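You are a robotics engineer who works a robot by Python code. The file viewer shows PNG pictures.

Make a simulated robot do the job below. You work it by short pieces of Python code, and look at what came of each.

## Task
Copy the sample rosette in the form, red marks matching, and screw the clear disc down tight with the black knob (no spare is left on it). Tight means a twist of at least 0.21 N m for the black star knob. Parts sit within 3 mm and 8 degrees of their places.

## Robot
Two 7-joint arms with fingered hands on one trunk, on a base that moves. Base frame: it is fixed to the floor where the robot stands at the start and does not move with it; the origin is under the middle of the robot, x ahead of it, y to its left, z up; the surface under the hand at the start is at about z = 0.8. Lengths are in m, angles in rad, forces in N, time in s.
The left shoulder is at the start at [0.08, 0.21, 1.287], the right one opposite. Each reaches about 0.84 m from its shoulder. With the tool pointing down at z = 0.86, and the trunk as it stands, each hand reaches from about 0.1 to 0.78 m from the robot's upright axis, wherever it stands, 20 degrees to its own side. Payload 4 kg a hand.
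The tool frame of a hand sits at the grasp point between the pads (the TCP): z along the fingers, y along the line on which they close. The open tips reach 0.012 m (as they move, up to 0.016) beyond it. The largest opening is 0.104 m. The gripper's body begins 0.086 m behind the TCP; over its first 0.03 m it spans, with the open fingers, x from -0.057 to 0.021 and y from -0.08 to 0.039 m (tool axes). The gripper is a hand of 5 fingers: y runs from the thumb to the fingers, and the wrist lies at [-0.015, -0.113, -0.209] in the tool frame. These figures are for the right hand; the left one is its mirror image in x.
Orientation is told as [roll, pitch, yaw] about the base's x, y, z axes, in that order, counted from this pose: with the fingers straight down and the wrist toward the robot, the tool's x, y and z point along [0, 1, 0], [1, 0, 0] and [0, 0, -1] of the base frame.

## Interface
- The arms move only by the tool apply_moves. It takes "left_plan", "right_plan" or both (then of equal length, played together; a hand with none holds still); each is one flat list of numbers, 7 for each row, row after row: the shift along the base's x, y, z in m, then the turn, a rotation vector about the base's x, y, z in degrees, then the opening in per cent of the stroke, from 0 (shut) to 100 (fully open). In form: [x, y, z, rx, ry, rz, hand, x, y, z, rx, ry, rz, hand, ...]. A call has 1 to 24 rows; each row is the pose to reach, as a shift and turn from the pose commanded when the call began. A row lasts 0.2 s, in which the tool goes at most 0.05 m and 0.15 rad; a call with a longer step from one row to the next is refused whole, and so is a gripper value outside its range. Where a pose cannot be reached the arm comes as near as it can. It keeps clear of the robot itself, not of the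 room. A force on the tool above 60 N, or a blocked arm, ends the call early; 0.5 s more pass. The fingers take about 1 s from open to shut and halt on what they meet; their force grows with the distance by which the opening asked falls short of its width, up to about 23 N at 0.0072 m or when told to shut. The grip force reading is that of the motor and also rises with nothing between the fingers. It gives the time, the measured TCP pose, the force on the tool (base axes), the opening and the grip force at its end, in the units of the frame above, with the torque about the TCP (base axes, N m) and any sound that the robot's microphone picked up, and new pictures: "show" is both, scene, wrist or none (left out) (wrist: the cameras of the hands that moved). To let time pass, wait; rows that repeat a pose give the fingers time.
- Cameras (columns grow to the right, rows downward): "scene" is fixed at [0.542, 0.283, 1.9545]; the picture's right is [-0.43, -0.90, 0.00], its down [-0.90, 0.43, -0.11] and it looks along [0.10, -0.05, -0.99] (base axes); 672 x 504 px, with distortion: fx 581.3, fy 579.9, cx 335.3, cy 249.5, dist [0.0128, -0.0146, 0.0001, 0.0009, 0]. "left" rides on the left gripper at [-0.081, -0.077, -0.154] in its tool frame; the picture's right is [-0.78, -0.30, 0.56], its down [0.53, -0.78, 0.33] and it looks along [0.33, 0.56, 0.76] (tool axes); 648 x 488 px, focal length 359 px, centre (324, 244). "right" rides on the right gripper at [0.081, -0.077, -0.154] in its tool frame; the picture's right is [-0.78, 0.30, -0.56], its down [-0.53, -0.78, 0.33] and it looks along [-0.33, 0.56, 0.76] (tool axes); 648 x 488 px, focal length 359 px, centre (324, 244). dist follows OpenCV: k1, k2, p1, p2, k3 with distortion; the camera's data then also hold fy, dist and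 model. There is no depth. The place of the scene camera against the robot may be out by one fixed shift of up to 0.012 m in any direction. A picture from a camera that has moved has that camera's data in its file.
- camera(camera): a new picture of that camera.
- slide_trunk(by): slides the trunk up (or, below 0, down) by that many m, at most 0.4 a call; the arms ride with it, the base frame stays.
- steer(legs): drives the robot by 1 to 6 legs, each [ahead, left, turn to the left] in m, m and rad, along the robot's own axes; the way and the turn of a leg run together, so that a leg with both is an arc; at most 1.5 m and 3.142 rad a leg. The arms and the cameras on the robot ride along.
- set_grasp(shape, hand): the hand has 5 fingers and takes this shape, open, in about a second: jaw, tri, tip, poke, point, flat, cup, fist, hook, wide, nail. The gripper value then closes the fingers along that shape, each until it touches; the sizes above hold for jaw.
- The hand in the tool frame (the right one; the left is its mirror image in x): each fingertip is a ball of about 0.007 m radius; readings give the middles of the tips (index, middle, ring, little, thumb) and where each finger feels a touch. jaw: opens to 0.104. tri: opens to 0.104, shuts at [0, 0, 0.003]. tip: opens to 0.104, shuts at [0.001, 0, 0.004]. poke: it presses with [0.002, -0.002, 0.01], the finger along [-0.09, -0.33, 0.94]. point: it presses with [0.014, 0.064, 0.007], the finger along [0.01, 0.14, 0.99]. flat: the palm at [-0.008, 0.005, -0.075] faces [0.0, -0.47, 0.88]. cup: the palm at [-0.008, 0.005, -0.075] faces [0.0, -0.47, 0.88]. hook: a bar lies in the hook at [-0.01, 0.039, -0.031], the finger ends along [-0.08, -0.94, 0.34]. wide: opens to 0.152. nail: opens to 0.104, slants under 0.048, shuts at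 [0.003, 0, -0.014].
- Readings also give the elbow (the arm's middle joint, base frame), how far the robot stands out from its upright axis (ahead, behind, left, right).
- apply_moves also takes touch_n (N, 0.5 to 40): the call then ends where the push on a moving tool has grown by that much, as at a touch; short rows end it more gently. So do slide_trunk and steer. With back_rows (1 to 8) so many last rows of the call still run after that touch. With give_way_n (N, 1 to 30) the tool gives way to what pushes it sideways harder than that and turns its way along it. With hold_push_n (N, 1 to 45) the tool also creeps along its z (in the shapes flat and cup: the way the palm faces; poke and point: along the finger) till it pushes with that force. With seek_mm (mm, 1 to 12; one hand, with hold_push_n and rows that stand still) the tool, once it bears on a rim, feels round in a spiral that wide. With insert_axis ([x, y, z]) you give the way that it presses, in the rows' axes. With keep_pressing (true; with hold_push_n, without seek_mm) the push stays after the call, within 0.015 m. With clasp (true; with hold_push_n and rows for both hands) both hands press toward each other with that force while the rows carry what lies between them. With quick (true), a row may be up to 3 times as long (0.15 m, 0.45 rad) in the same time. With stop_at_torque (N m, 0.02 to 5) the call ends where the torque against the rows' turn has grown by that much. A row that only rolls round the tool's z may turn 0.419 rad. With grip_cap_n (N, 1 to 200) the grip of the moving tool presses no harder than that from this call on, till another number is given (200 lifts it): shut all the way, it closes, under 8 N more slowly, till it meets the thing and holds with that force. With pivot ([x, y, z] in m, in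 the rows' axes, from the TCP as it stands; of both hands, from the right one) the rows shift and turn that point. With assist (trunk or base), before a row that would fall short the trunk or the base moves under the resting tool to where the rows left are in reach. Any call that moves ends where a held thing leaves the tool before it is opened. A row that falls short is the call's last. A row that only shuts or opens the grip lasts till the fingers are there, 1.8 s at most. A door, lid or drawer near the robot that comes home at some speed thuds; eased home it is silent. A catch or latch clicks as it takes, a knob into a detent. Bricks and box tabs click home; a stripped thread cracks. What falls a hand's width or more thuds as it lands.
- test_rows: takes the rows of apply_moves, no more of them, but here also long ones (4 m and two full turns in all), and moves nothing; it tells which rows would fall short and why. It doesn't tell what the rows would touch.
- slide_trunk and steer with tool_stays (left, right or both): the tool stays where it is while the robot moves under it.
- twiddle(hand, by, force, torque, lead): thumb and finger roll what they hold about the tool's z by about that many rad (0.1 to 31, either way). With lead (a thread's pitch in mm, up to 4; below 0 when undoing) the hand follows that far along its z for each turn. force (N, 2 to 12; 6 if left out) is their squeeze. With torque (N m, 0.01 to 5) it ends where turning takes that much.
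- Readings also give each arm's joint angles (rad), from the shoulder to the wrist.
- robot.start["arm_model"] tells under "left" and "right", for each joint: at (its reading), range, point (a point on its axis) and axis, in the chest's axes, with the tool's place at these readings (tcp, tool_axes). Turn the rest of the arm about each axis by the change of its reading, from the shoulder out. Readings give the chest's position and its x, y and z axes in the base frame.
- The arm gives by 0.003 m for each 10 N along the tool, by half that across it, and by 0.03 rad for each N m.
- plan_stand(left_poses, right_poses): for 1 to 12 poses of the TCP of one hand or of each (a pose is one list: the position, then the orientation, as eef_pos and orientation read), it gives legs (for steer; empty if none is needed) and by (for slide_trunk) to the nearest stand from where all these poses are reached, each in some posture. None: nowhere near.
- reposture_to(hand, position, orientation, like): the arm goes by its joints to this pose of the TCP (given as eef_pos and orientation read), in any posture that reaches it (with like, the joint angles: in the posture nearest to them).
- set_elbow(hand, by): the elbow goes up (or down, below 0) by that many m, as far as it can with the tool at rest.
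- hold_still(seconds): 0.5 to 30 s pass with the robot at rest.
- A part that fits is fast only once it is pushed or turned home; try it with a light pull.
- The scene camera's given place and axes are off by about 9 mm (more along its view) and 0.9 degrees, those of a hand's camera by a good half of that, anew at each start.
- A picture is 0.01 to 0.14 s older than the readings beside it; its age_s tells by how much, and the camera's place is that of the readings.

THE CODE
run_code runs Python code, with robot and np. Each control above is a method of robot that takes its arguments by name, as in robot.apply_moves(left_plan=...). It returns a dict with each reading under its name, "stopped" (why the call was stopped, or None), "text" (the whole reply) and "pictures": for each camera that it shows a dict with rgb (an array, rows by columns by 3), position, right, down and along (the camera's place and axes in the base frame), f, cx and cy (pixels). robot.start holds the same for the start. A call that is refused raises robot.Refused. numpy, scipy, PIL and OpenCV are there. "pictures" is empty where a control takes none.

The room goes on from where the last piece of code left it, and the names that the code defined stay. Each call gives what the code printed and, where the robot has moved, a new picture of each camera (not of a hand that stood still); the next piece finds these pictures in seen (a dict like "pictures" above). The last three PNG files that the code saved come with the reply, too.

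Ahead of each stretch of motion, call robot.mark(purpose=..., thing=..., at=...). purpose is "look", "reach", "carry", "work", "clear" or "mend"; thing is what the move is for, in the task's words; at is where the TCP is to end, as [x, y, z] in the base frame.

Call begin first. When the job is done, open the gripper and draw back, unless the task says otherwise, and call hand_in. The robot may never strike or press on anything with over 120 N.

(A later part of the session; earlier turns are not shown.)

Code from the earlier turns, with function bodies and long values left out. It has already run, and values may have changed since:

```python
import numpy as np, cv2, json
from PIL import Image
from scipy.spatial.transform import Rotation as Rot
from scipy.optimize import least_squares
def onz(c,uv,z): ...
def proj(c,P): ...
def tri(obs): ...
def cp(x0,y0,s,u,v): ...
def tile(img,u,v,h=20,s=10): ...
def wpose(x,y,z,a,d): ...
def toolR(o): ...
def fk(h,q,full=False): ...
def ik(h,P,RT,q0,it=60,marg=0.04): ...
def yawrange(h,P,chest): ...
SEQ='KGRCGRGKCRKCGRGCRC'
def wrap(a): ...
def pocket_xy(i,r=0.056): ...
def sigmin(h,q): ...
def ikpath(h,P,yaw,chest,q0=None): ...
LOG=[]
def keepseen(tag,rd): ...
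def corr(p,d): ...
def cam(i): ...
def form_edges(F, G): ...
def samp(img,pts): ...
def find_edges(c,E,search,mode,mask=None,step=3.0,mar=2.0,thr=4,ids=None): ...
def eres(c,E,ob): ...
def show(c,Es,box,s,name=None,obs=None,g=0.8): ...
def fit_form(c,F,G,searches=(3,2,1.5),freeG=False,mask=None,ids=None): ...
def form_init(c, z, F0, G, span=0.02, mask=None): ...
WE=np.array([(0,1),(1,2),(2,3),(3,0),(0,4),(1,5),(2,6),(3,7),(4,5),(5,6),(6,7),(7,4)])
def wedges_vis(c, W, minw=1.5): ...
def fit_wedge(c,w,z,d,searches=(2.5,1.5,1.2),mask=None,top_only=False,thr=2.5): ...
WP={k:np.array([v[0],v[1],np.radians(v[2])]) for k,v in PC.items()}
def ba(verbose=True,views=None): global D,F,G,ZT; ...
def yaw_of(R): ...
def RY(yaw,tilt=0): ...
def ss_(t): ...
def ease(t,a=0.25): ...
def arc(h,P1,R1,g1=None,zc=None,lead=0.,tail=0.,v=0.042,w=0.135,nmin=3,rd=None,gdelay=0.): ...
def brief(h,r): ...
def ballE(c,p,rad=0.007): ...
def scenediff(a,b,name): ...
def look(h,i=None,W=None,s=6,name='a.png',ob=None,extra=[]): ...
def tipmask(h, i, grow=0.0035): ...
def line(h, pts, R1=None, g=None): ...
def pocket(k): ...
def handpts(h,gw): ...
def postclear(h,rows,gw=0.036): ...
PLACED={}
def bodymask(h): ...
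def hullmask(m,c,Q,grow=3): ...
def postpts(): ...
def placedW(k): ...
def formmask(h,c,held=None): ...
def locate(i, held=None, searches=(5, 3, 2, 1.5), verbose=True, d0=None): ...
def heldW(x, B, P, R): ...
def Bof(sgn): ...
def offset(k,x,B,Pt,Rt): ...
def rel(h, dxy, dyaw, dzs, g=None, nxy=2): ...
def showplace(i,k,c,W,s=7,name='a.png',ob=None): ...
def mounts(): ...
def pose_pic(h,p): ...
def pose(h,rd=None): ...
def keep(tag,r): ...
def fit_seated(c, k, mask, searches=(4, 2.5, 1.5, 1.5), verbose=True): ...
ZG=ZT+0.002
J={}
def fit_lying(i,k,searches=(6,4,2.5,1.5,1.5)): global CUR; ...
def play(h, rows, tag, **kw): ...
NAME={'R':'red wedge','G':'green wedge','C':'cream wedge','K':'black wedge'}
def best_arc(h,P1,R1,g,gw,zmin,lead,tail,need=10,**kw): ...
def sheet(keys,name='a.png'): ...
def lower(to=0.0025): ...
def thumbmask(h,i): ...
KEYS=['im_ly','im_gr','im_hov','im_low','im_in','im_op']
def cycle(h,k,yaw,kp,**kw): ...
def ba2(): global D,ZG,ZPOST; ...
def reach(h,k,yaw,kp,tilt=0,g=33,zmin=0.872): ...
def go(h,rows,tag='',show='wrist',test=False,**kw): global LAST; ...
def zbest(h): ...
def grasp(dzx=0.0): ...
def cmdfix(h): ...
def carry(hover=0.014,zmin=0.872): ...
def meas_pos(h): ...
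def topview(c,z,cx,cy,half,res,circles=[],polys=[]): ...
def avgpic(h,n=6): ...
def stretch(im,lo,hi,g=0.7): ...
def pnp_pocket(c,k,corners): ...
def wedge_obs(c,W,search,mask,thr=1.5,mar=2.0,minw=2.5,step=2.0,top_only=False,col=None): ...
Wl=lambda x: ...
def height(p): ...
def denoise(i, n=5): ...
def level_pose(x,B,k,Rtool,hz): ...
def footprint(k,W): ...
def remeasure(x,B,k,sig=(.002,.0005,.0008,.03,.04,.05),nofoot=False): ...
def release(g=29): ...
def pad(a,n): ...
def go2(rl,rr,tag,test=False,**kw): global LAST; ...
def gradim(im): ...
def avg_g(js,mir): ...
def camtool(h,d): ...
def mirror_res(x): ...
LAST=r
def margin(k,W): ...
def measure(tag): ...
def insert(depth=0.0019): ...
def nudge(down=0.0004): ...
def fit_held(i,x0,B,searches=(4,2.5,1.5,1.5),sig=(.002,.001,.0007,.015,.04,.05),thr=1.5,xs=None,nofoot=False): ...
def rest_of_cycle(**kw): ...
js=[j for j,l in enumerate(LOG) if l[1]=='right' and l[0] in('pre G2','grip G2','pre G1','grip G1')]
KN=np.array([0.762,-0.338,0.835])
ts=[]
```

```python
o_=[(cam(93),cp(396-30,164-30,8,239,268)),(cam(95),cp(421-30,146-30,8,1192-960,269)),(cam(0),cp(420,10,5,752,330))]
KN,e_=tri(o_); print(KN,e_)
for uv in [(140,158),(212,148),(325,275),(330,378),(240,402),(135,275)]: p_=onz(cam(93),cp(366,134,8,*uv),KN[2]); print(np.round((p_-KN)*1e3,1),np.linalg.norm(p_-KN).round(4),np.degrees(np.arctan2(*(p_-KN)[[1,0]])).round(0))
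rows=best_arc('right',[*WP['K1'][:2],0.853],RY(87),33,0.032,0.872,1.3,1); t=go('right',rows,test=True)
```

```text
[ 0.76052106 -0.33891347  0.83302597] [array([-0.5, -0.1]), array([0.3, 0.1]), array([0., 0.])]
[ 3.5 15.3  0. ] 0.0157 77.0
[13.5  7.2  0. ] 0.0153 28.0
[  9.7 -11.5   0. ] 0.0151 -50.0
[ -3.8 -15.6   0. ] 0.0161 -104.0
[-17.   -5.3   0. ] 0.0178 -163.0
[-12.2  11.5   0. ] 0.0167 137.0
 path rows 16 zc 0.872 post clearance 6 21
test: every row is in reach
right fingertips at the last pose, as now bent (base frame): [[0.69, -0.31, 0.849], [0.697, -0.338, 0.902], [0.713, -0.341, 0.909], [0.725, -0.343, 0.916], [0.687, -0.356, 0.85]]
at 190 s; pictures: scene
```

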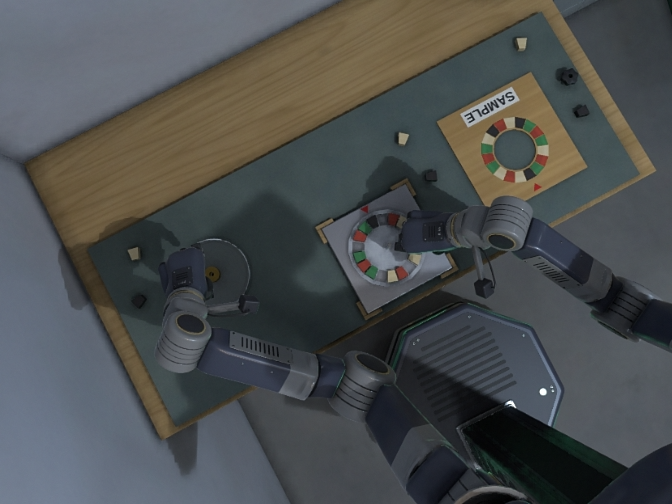

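```python
def black_to_hover(k,yaw,kp):
    try:
        reach('right',k,yaw,kp); i=len(LOG)-1; denoise(i,6); J['w'],ob=fit_lying(i,k); assert J['w'] is not None
        grasp(0.0002); carry()
    finally: sheet(KEYS)
    c2=dict(J['c']); c2['rgb']=stretch(c2['rgb'],10,140,1); _=showplace(len(LOG)-1,kp,c2,J['W'],s=8,ob=J['ob'],name='b.png')
black_to_hover('K1',87,10)
```

```text
path rows 16 zc 0.872 post clearance 6 21
right t 193.8 stop None pos [0.6882, -0.3328, 0.8548] ori [ 0.1 -0.2 86.9] F [0.7, -0.7, -0.2] w 0.0352 gf 0.1
 lying K1 [ 0.6885 -0.3316] -93.9 vs expected [-0.   0.2] -1.1 n 79 inl 0.94
 lying K1 [ 0.6885 -0.3316] -93.9 vs expected [-0.   0.2] -1.1 n 79 inl 0.91
right t 196.4 stop None pos [0.6881, -0.3329, 0.8271] ori [ 0.2 -0.3 86.3] F [-0.4, 0.0, -0.3] w 0.0217 gf 5.2
 touch [[0.0002, 0.0123, 0.0029], None, None, None, [-0.0003, -0.01, 0.0034]]
 top by pose [0.3 0.1 2.2]
 held mm [-0.52  0.4   2.65] deg [ 0.4  0.6 -0.2] n 69 med 0.16 inl 0.91
 path rows 17 zc 0.872 post clearance 19 24
right t 200.9 stop None pos [0.5575, 0.1212, 0.8577] ori [ 0.   0.6 22.3] F [0.0, -0.4, 0.0] w 0.0217 gf 5.0
 form fit n 106 med 0.06 inl 1.0 tool seen-read mm [-0.4 -0.9 -0.4] deg [-0.03  0.08 -0.03]
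 touch y 1.0
 held mm [-0.38  0.49  2.53] deg [ 0.3 -0.7 -0.3] n 73 med 0.08 inl 0.92
 to go mm: radial -0.54 tang -1.14  yaw 0.2  foot over walls 14.4
at 201 s; pictures: scene, right, a.png, b.png
```

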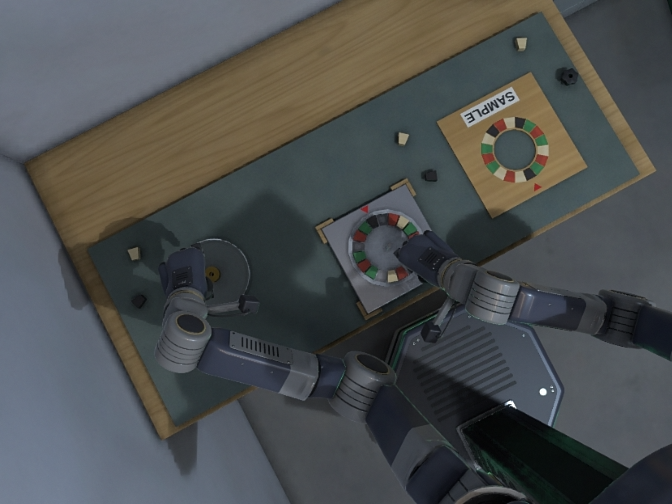

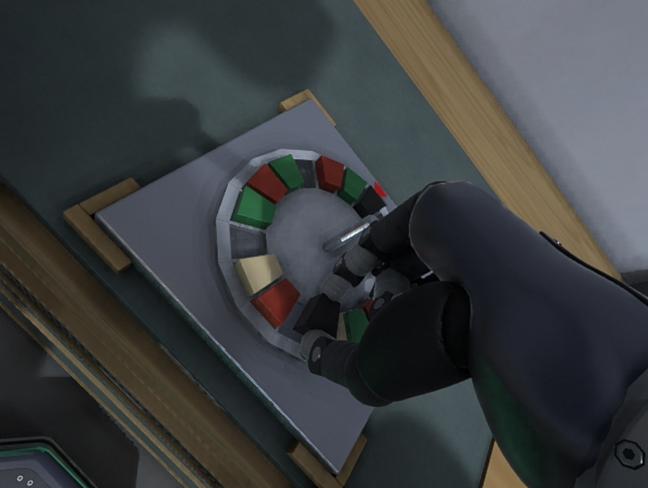

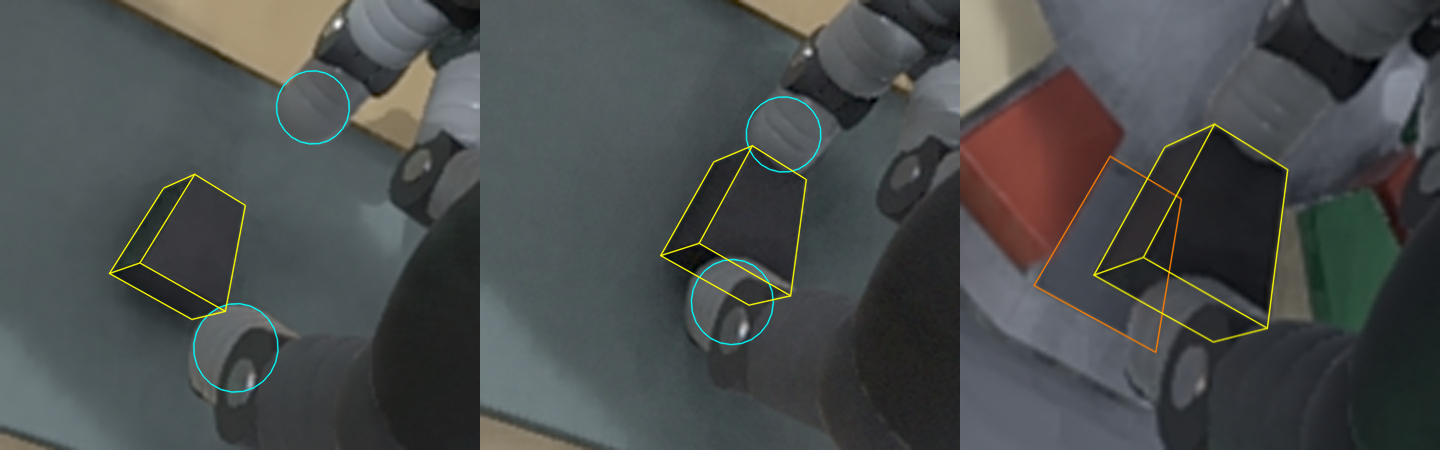

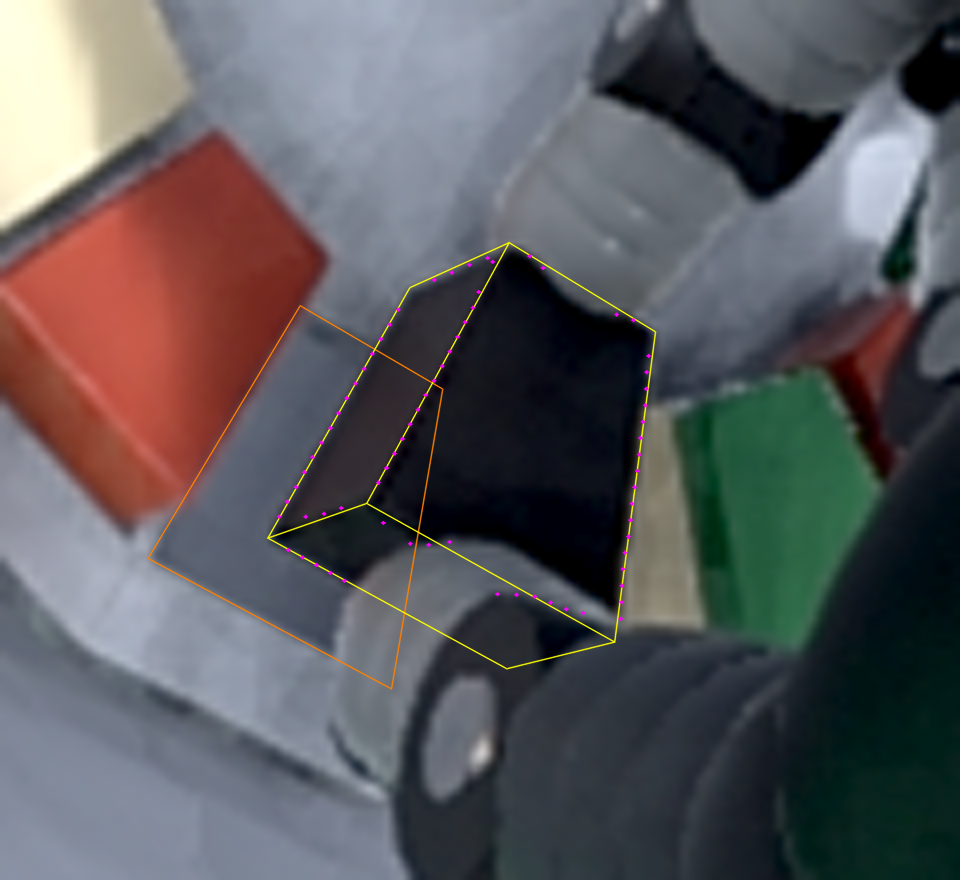

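```python
def thumbmask(h,i):
    c=cam(i); rd=LOG[i][3]; P,R=pose(h,rd); m=np.zeros(c['rgb'].shape[:2],np.uint8); g=max(rd[h+'_grip_width'],0.0188)/2+0.0075
    if rd[h+'_finger_force']>2: g=0.0166-(J['x'][1] if 'x' in J else 0)
    ch=np.array([(0,-g,0.0055,0.0078),(0,-g-0.008,-0.012,0.0095),(0,-g-0.014,-0.035,0.011),(0,-0.04,-0.08,0.017)])
    for a,b in zip(ch,ch[1:]):
        for t in np.linspace(0,1,8):
            q=a+(b-a)*t; X=P+R@q[:3]; u=proj(c,X); dep=(X-c['position'])@c['along']
            cv2.circle(m,(int(round(u[0])),int(round(u[1]))),int(q[3]*c['f']/dep+1.5),1,-1)
    return m>0
def bigview():
    c2=dict(J['c']); c2['rgb']=stretch(c2['rgb'],10,140,1); _=showplace(len(LOG)-1,J['kp'],c2,J['W'],s=8,ob=J['ob'],name='b.png')
measure('hov'); lower(); bigview()
```

```text
form fit n 106 med 0.06 inl 1.0 tool seen-read mm [-0.4 -0.9 -0.4] deg [-0.03  0.08 -0.03]
 touch y 1.0
 held mm [-0.51  0.52  2.78] deg [ 0.2 -0.6 -0.1] n 62 med 0.06 inl 0.94
 to go mm: radial -0.48 tang -1.26  yaw 0.5  foot over walls 14.2
right t 201.9 stop None pos [0.557, 0.1219, 0.8459] ori [-0.1  0.7 22.8] F [0.2, -0.7, -0.4] w 0.0217 gf 4.8
 form fit n 104 med 0.06 inl 1.0 tool seen-read mm [-0.  -1.2 -0.3] deg [-0.04  0.02 -0.07]
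 touch y 1.45
 held mm [-0.65  0.84  3.09] deg [ 0.3 -0.8 -0.4] n 44 med 0.11 inl 0.93
 to go mm: radial 0.83 tang -0.32  yaw -0.4  foot over walls 1.7
at 202 s; pictures: scene, right, b.png
```

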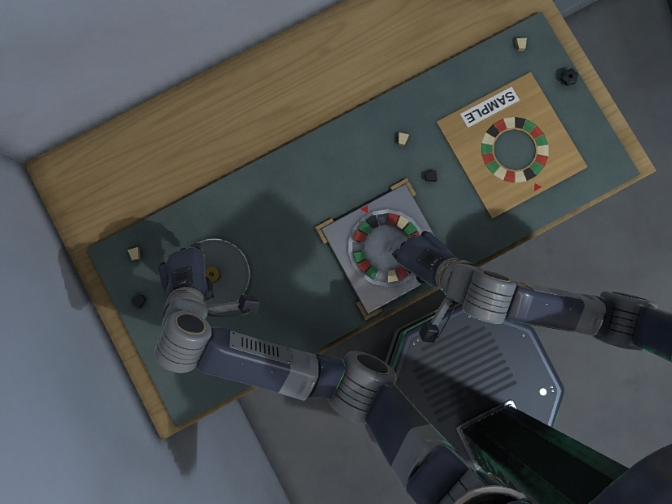

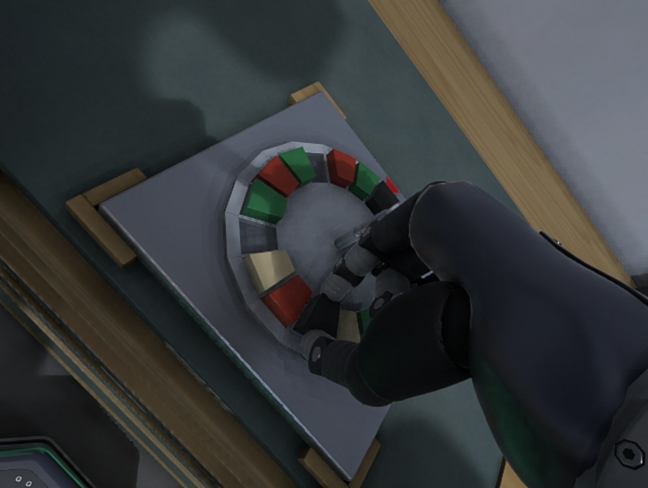

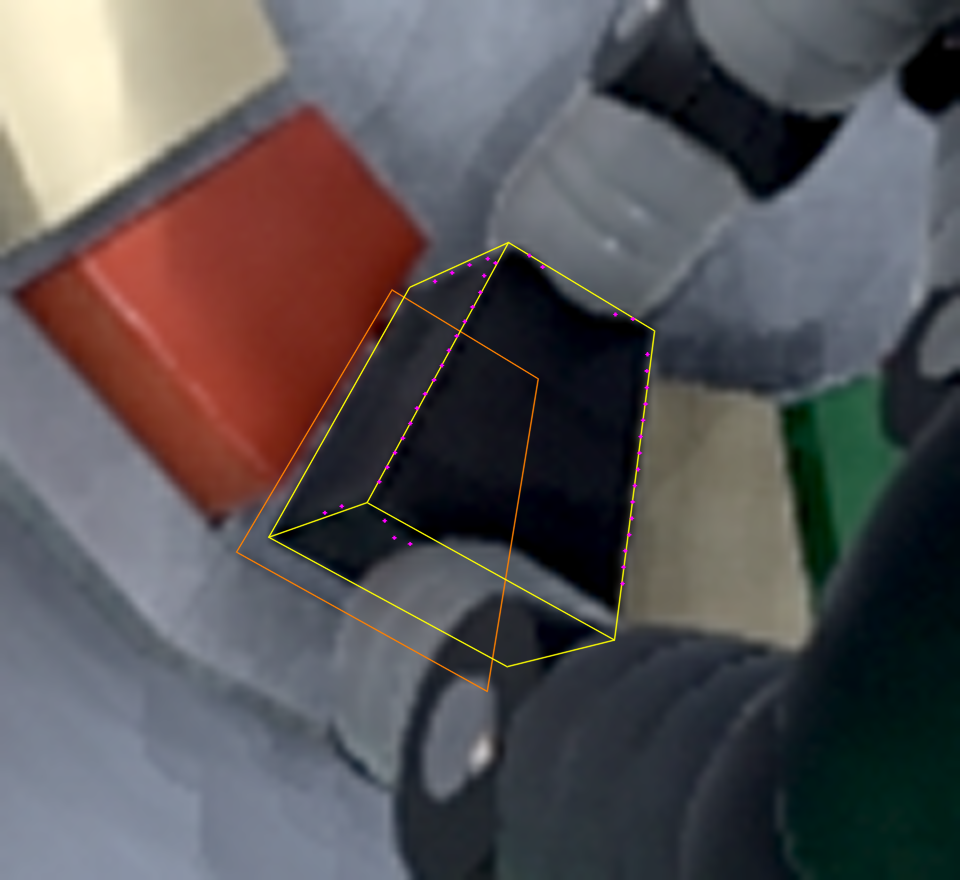

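```python
try:
    ok=insert(); bigview()
    if ok: release()
finally: sheet(KEYS)
```

```text
right t 202.9 stop None pos [0.5559, 0.1222, 0.8431] ori [-0.1  0.6 22.8] F [0.6, -0.6, 0.0] w 0.0217 gf 5.0
 form fit n 105 med 0.06 inl 1.0 tool seen-read mm [ 0.4 -0.4  0.1] deg [-0.01 -0.   -0.04]
 touch y 0.7
 held mm [-0.86  0.65  3.03] deg [ 0.3 -1.   0.1] n 41 med 0.23 inl 0.85
 to go mm: radial -0.19 tang 0.11  yaw 0.0  foot over walls -1.3
 margin mm 0.51
right t 204.2 stop None pos [0.5569, 0.1207, 0.8427] ori [-0.1  0.7 22.8] F [0.0, -0.4, -1.0] w 0.0315 gf 0.2
 seat 10 mm [ 0.17 -0.22 -0.55] deg [ 1.9  0.5 -0.5] top over walls 8.5 n 59 med 0.18
 seated: True
at 204 s; pictures: scene, right, b.png, a.png
```

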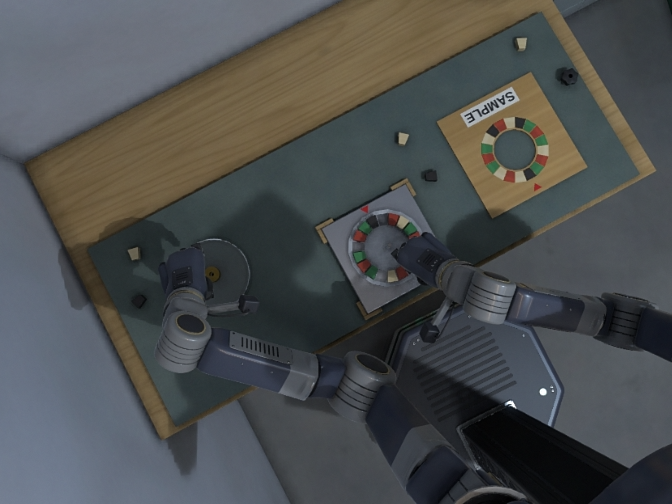

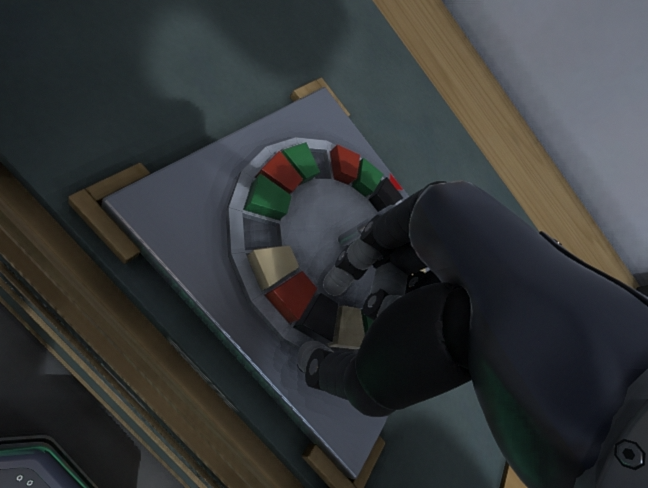

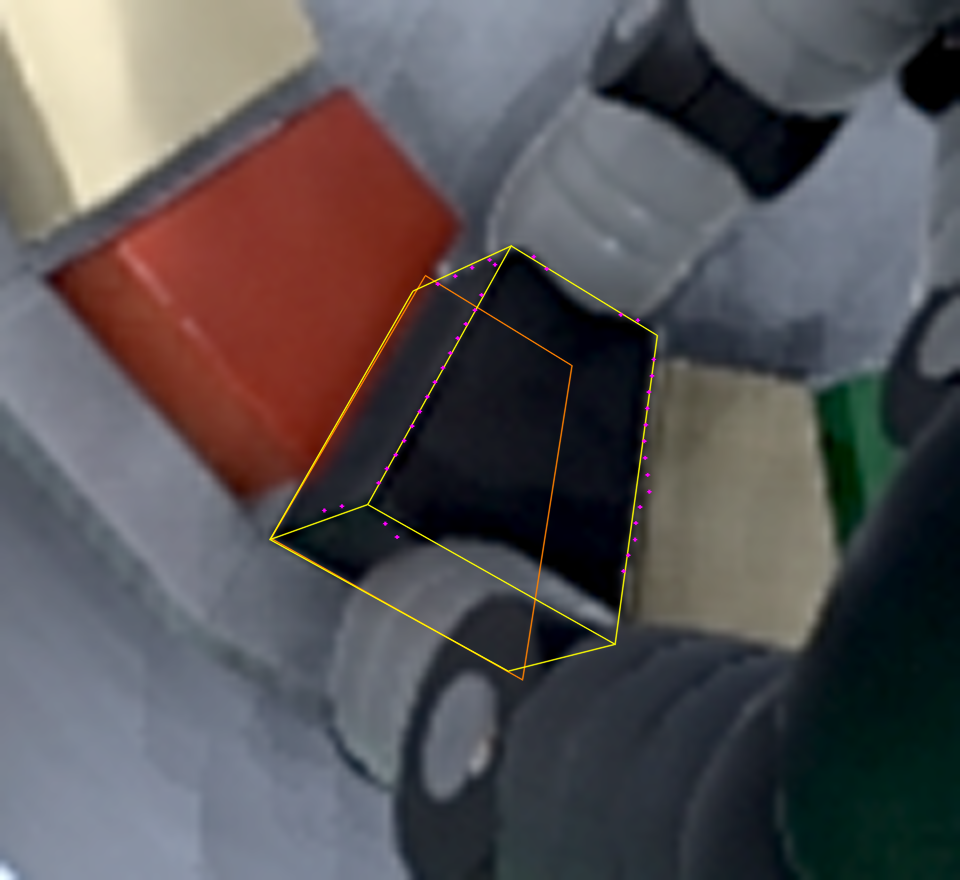

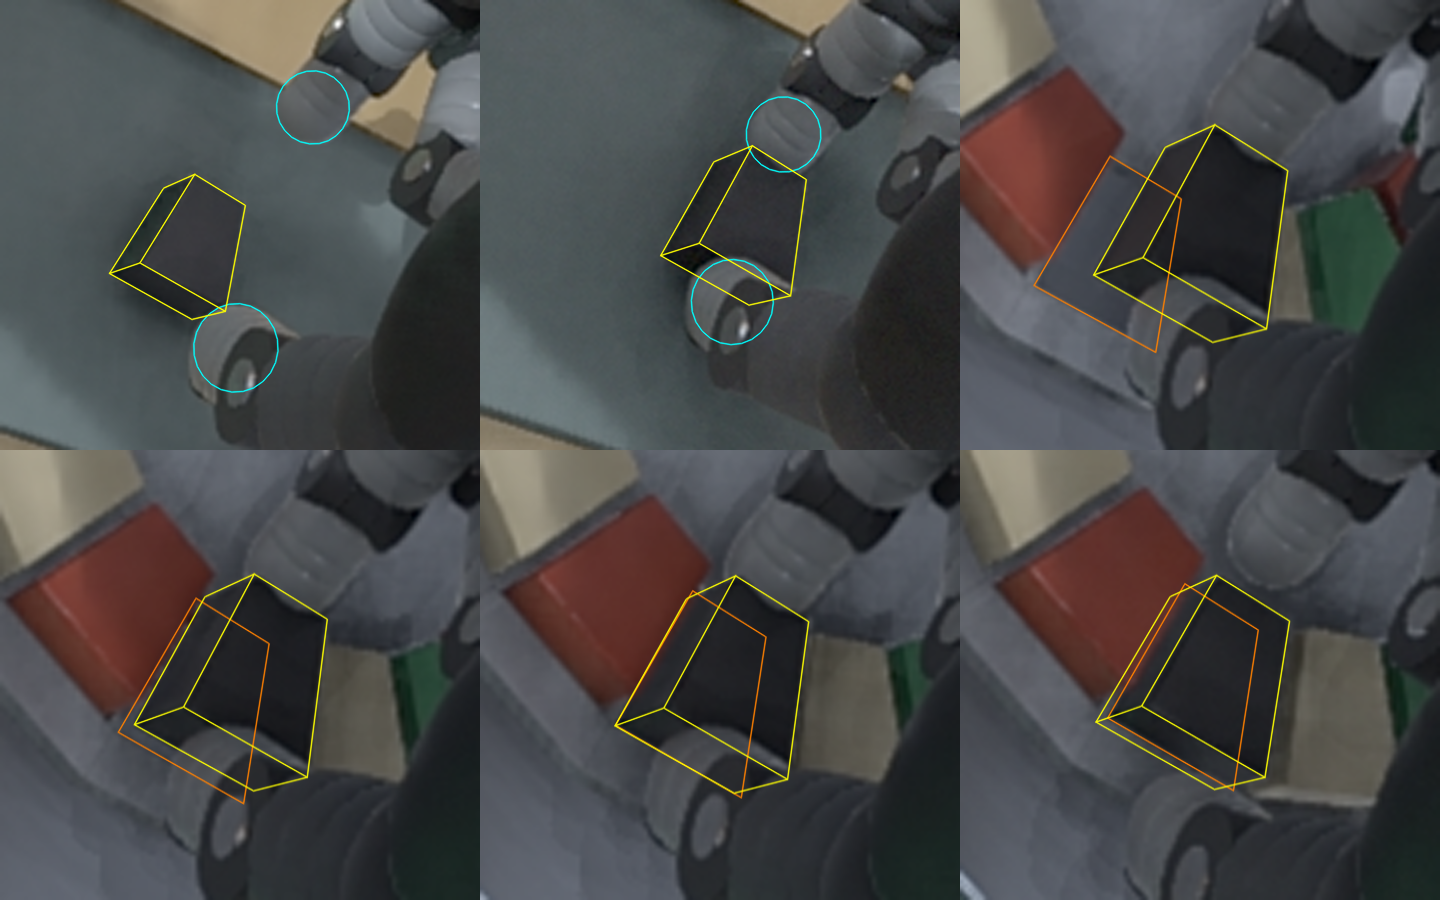

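```python
def testposes(h,poses):
    P0,R0=pose(h); rows=[np.r_[np.array(P)-P0,np.degrees(Rot.from_matrix(R@R0.T).as_rotvec()),30] for P,R in poses]
    t=robot.test_rows(**{h+'_plan':[float(round(x,5)) for x in np.ravel(rows)]}); print(t['text'])
p7=pocket(7)[0]
testposes('right',[([0.60,0.06,0.9],RY(40)),([0.70,0.0,0.827],RY(72)),([0.64,0.07,0.91],RY(20)),([*p7,0.9],RY(-37)),([*p7,0.84],RY(-37))])
print(LAST['left_elbow'],LAST['left_joint angles'],LAST['right_joint angles'],LAST['chest position'])
ch=np.array(LAST['chest position']); q=LAST['right_joint angles']
for P,y_ in [([0.70,0.0,0.827],72),([0.64,0.07,0.91],40),([0.6,0.12,0.91],0),([*p7,0.84],-37)]:
    q,e=ik('right',np.array(P)-ch,RY(y_),q,100); print(np.round(fk('right',q,True)[2][[3,5,6]]+ch,3).tolist(),e)
print(np.round(fk('left',LAST['left_joint angles'],True)[2][[1,3,5,6]]+ch,3).tolist())
```

```text
every row is in reach
right fingertips at the last pose, as now bent (base frame): [[0.582, 0.164, 0.837], [0.556, 0.173, 0.89], [0.545, 0.162, 0.899], [0.537, 0.153, 0.905], [0.547, 0.191, 0.838]]
[0.4127, 0.2997, 0.986] [0.37, 0.745, 0.433, 1.243, 0.218, -1.529, -0.895] [-0.37, 0.311, -0.553, 1.682, -0.159, -1.398, 0.534] [0.1536, 0.0308, 1.2169]
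[[0.4, -0.202, 0.97], [0.679, -0.113, 1.036], [0.692, -0.072, 0.98]] 5.5499268503728035e-06
[[0.371, -0.173, 0.951], [0.563, -0.015, 1.119], [0.595, 0.013, 1.063]] 5.1110739832184915e-06
[[0.371, -0.121, 0.958], [0.487, 0.105, 1.119], [0.529, 0.105, 1.063]] 1.8960312382072388e-06
[[0.365, -0.044, 0.985], [0.465, 0.233, 1.049], [0.498, 0.207, 0.993]] 8.147263242978471e-05
[[0.231, 0.241, 1.217], [0.411, 0.302, 0.985], [0.597, 0.505, 1.107], [0.639, 0.497, 1.051]]
at 204 s; pictures: scene
```

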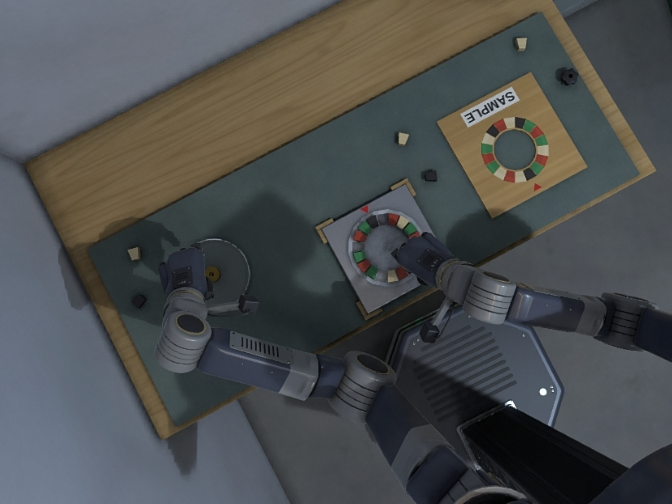

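```python
def segd(p,a,b): t=np.clip((p-a)@(b-a)/((b-a)@(b-a)),0,1); return np.linalg.norm(p-a-t*(b-a))
wr=np.array([0.465,0.233,1.049]); wr2=wr+[0,0,0.06]; rc=np.r_[p7,0.84]+RY(-37)@[0.081,-0.077,-0.154]
for P,y_ in [([0.709,0.47,0.897],-10),([0.62,0.50,0.90],0),([0.58,0.50,0.90],15),([0.60,0.52,0.90],-10),([0.55,0.50,0.90],0),([0.58,0.54,0.90],10)]:
    q=np.array(LAST['left_joint angles']); P0,R0=pose('left')
    for f in np.linspace(0,1,8)[1:]: q,e=ik('left',P0+(np.array(P)-P0)*f-ch,RY(-10+(y_+10)*f),q,50)
    ps=fk('left',q,True)[2]+ch; lc=np.array(P)+RY(y_)@[-0.081,-0.077,-0.154]
    print(P,y_,'elbow',ps[3].round(3),'wrist',ps[5].round(3),[round(min(segd(w_,ps[1],ps[3]),segd(w_,ps[4],ps[5]),np.linalg.norm(w_-ps[3]),np.linalg.norm(w_-lc)),3) for w_ in(wr,wr2,rc)])
```

```text
[0.709, 0.47, 0.897] -10 elbow [0.413 0.302 0.986] wrist [0.6   0.504 1.106] [np.float64(0.103), np.float64(0.129), np.float64(0.124)]
[0.62, 0.5, 0.9] 0 elbow [0.372 0.293 0.957] wrist [0.507 0.515 1.109] [np.float64(0.137), np.float64(0.161), np.float64(0.145)]
[0.58, 0.5, 0.9] 15 elbow [0.341 0.271 0.939] wrist [0.466 0.485 1.109] [np.float64(0.144), np.float64(0.171), np.float64(0.132)]
[0.6, 0.52, 0.9] -10 elbow [0.376 0.317 0.965] wrist [0.491 0.554 1.109] [np.float64(0.14), np.float64(0.161), np.float64(0.18)]
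[0.55, 0.5, 0.9] 0 elbow [0.34  0.286 0.941] wrist [0.437 0.515 1.109] [np.float64(0.162), np.float64(0.182), np.float64(0.165)]
[0.58, 0.54, 0.9] 10 elbow [0.363 0.299 0.953] wrist [0.466 0.535 1.109] [np.float64(0.146), np.float64(0.168), np.float64(0.174)]
at 204 s; pictures: none, as the robot has not moved
```

```python
def reach2(k,yaw,kp,rl):
    h='right'; w=WP[k]; sgn=1 if abs(wrap(yaw-np.degrees(w[2])))<90 else -1; yaw=np.degrees(w[2])+(0 if sgn>0 else 180)
    assert SEQ[kp]==k[0] and kp not in PLACED
    J.clear(); J.update(h=h,k=k,kp=kp,sgn=sgn,tilt=0,g=33)
    robot.mark(purpose='reach',thing=NAME[k[0]],at=[float(w[0]),float(w[1]),float(ZG)])
    rr=best_arc(h,[w[0],w[1],0.853],RY(yaw),33,0.032,0.872,1.3,1,gdelay=2)
    r=go2(rl(len(rr)),rr,'pre '+k); assert r is not None and not r['stopped']
    if LOG[-1][1]!='right': LOG[-1],LOG[-2]=LOG[-2],LOG[-1]
    denoise(len(LOG)-1,5); J['w'],ob=fit_lying(len(LOG)-1,k); print(r['left_elbow'])
reach2('K2',72,7,lambda n:arc('left',[0.54,0.51,0.90],RY(0),None,nmin=n)); sheet(KEYS)
```

```text
path rows 11 zc 0.872 post clearance 10 16
left t 206.8 stop None pos [0.5389, 0.5116, 0.8985] ori [-0.3 -0.2 -0.2] F [-0.9, 0.3, 0.3] w 0.0515 gf 0.2
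right t 206.8 stop None pos [0.701, -0.0002, 0.8543] ori [ 0.1 -0.2 71.6] F [0.6, 1.0, -0.1] w 0.0365 gf 0.1
 lying K2 [ 0.7009 -0.0004] -108.2 vs expected [ 1.1 -0.6] -0.1 n 77 inl 0.97
[0.3377, 0.2916, 0.9404]
at 207 s; pictures: scene, right, left, a.png
```

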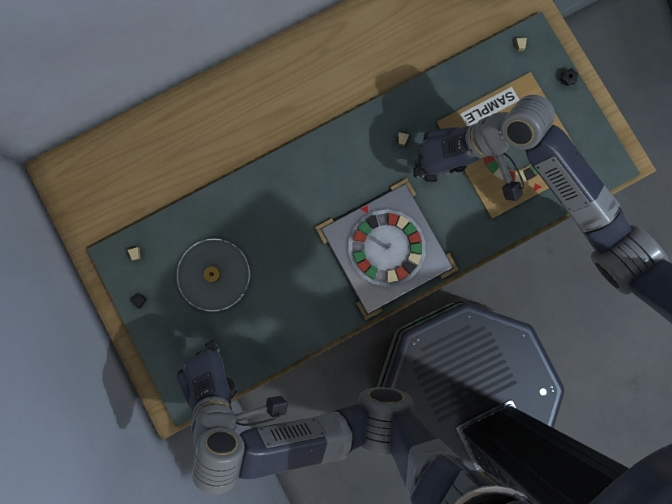

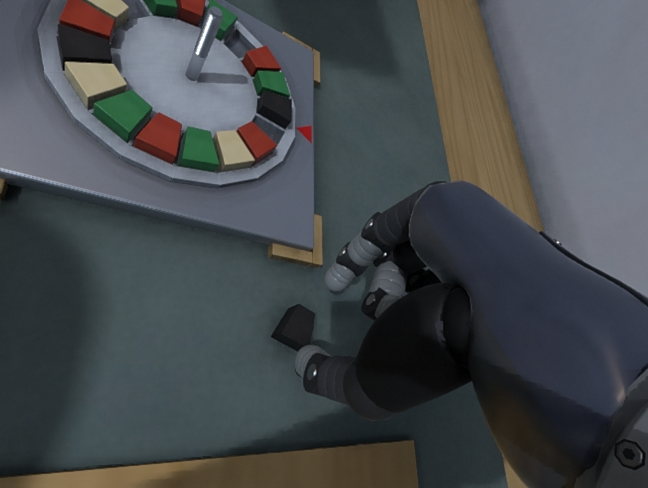

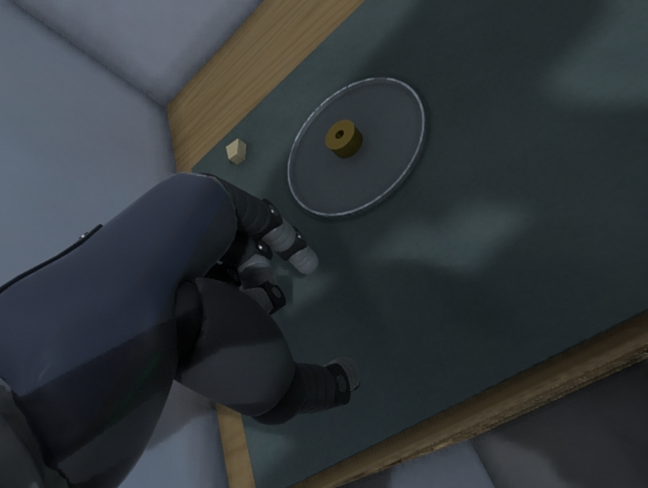

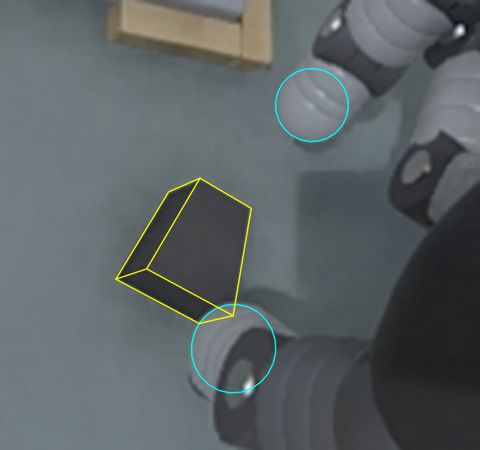

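```python
try: grasp(0.0001); carry()
finally: sheet(KEYS)
bigview(); print(LAST['right_elbow'],LAST['right_joint angles'])
```

```text
right t 209.6 stop None pos [0.7013, 0.001, 0.8265] ori [-0.3 -0.1 71.4] F [-0.4, 0.2, -0.3] w 0.0177 gf 4.9
 touch [[0.0006, 0.0109, 0.0039], None, None, None, [-0.0005, -0.0113, 0.0023]]
 top by pose [-1.5 -1.6  2.4]
 held mm [-0.04 -0.5   2.77] deg [ 0.3  0.5 -0.3] n 59 med 0.12 inl 1.0
 path rows 21 zc 0.902 post clearance 13 13
right t 214.2 stop None pos [0.5653, 0.1754, 0.8562] ori [  0.    0.1 -37.2] F [1.3, -0.5, -0.9] w 0.0189 gf 5.2
 form fit n 105 med 0.06 inl 0.98 tool seen-read mm [ 1.5 -1.4 -0.6] deg [0.04 0.   0.02]
 touch y 0.25
 held mm [ 0.21 -0.54  2.81] deg [ 0.2 -1.  -0.5] n 66 med 0.13 inl 0.92
 to go mm: radial 0.99 tang -0.83  yaw -0.5  foot over walls 12.8
[0.3624, -0.0407, 0.9868] [-0.85, 0.754, -0.386, 1.073, -0.393, -1.902, 1.663]
at 214 s; pictures: scene, right, a.png, b.png
```

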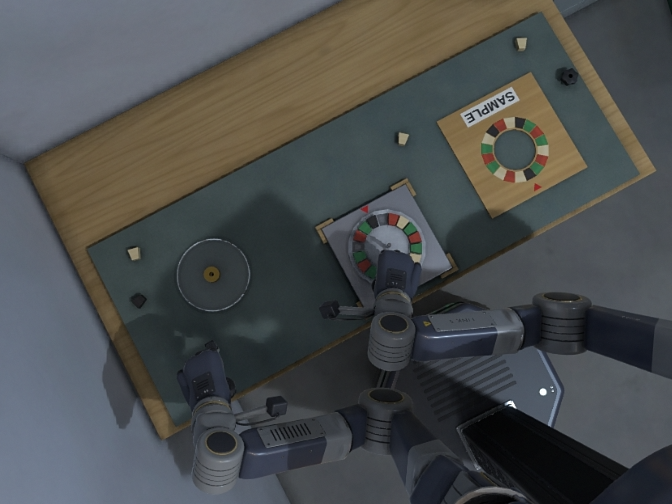

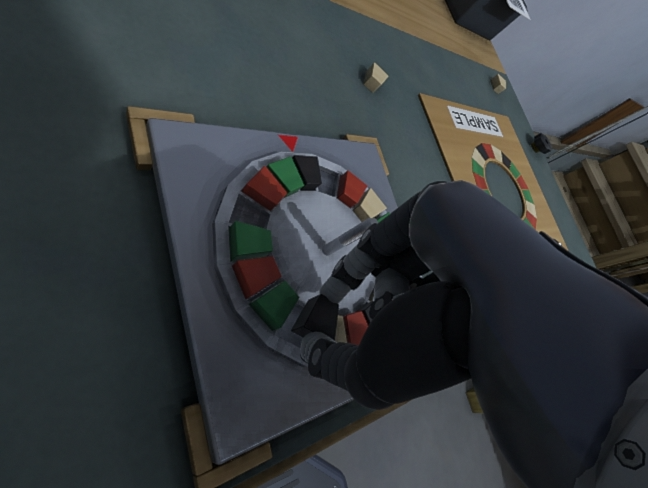

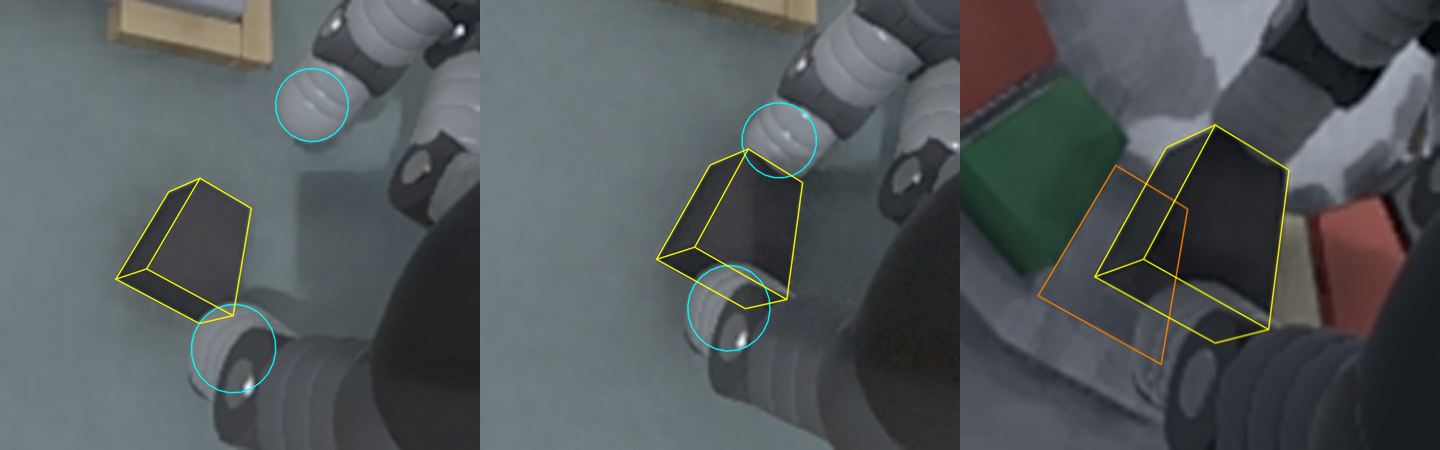

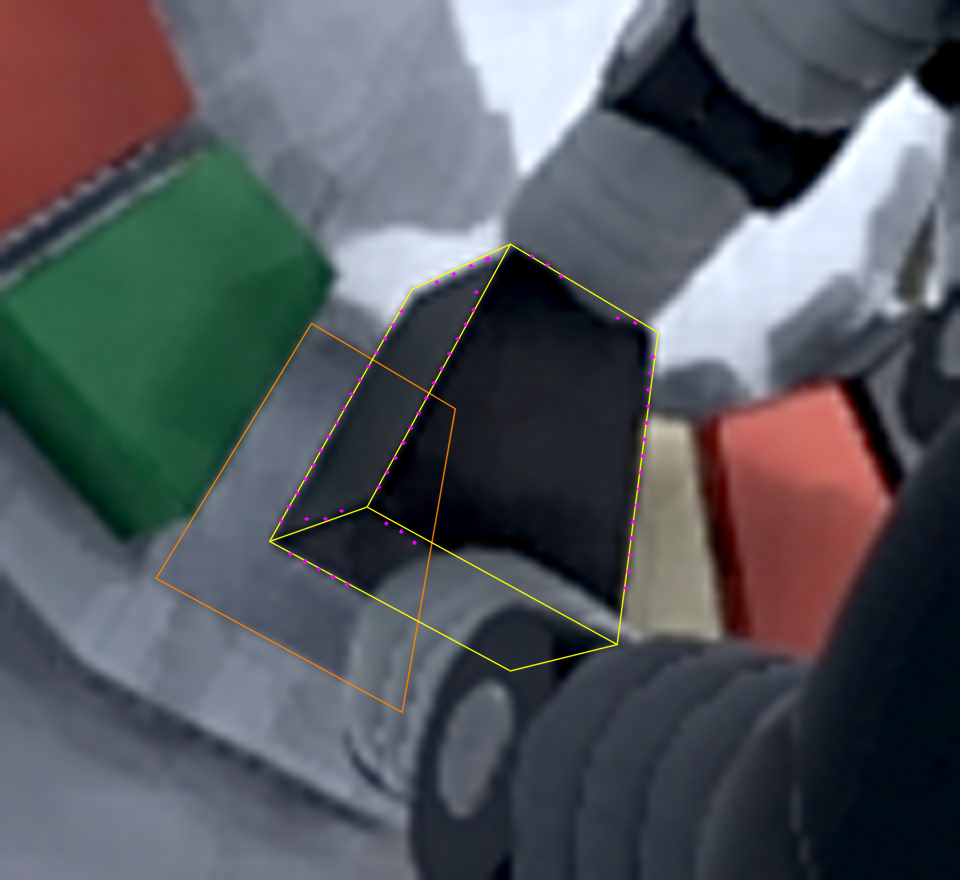

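```python
try:
    lower(); assert J['q']>0.7
    ok=insert(); bigview()
    if ok: release()
finally: sheet(KEYS)
```

```text
right t 215.1 stop None pos [0.5642, 0.1767, 0.8475] ori [ -0.2   0.1 -37.7] F [0.3, 0.4, 0.0] w 0.0189 gf 5.1
 form fit n 103 med 0.06 inl 1.0 tool seen-read mm [-0.1 -1.2  0.3] deg [ 0.04 -0.   -0.05]
 touch y 0.1
 held mm [ 0.12 -0.41  3.  ] deg [ 0.3 -1.2 -0.7] n 46 med 0.17 inl 0.91
 to go mm: radial -0.08 tang -0.33  yaw -0.3  foot over walls 2.5
right t 216.2 stop None pos [0.5638, 0.1756, 0.8428] ori [ -0.2   0.1 -38.2] F [0.1, -1.0, -0.2] w 0.0189 gf 4.8
 form fit n 98 med 0.05 inl 1.0 tool seen-read mm [-0.3 -2.   0.5] deg [-0.01  0.03 -0.07]
 touch y -0.5
 held mm [-0.01 -0.53  2.91] deg [ 0.2 -1.4 -0.2] n 46 med 0.2 inl 0.98
 to go mm: radial 0.02 tang 0.25  yaw 0.7  foot over walls -1.2
 margin mm 0.42
right t 217.5 stop None pos [0.5637, 0.1756, 0.8427] ori [ -0.2   0.1 -38.2] F [-0.2, 0.6, 0.6] w 0.0302 gf 0.0
 seat 7 mm [ 0.11 -0.16 -0.46] deg [0.8 1.  0.3] top over walls 8.6 n 59 med 0.14
 seated: True
at 218 s; pictures: scene, right, b.png, a.png
```

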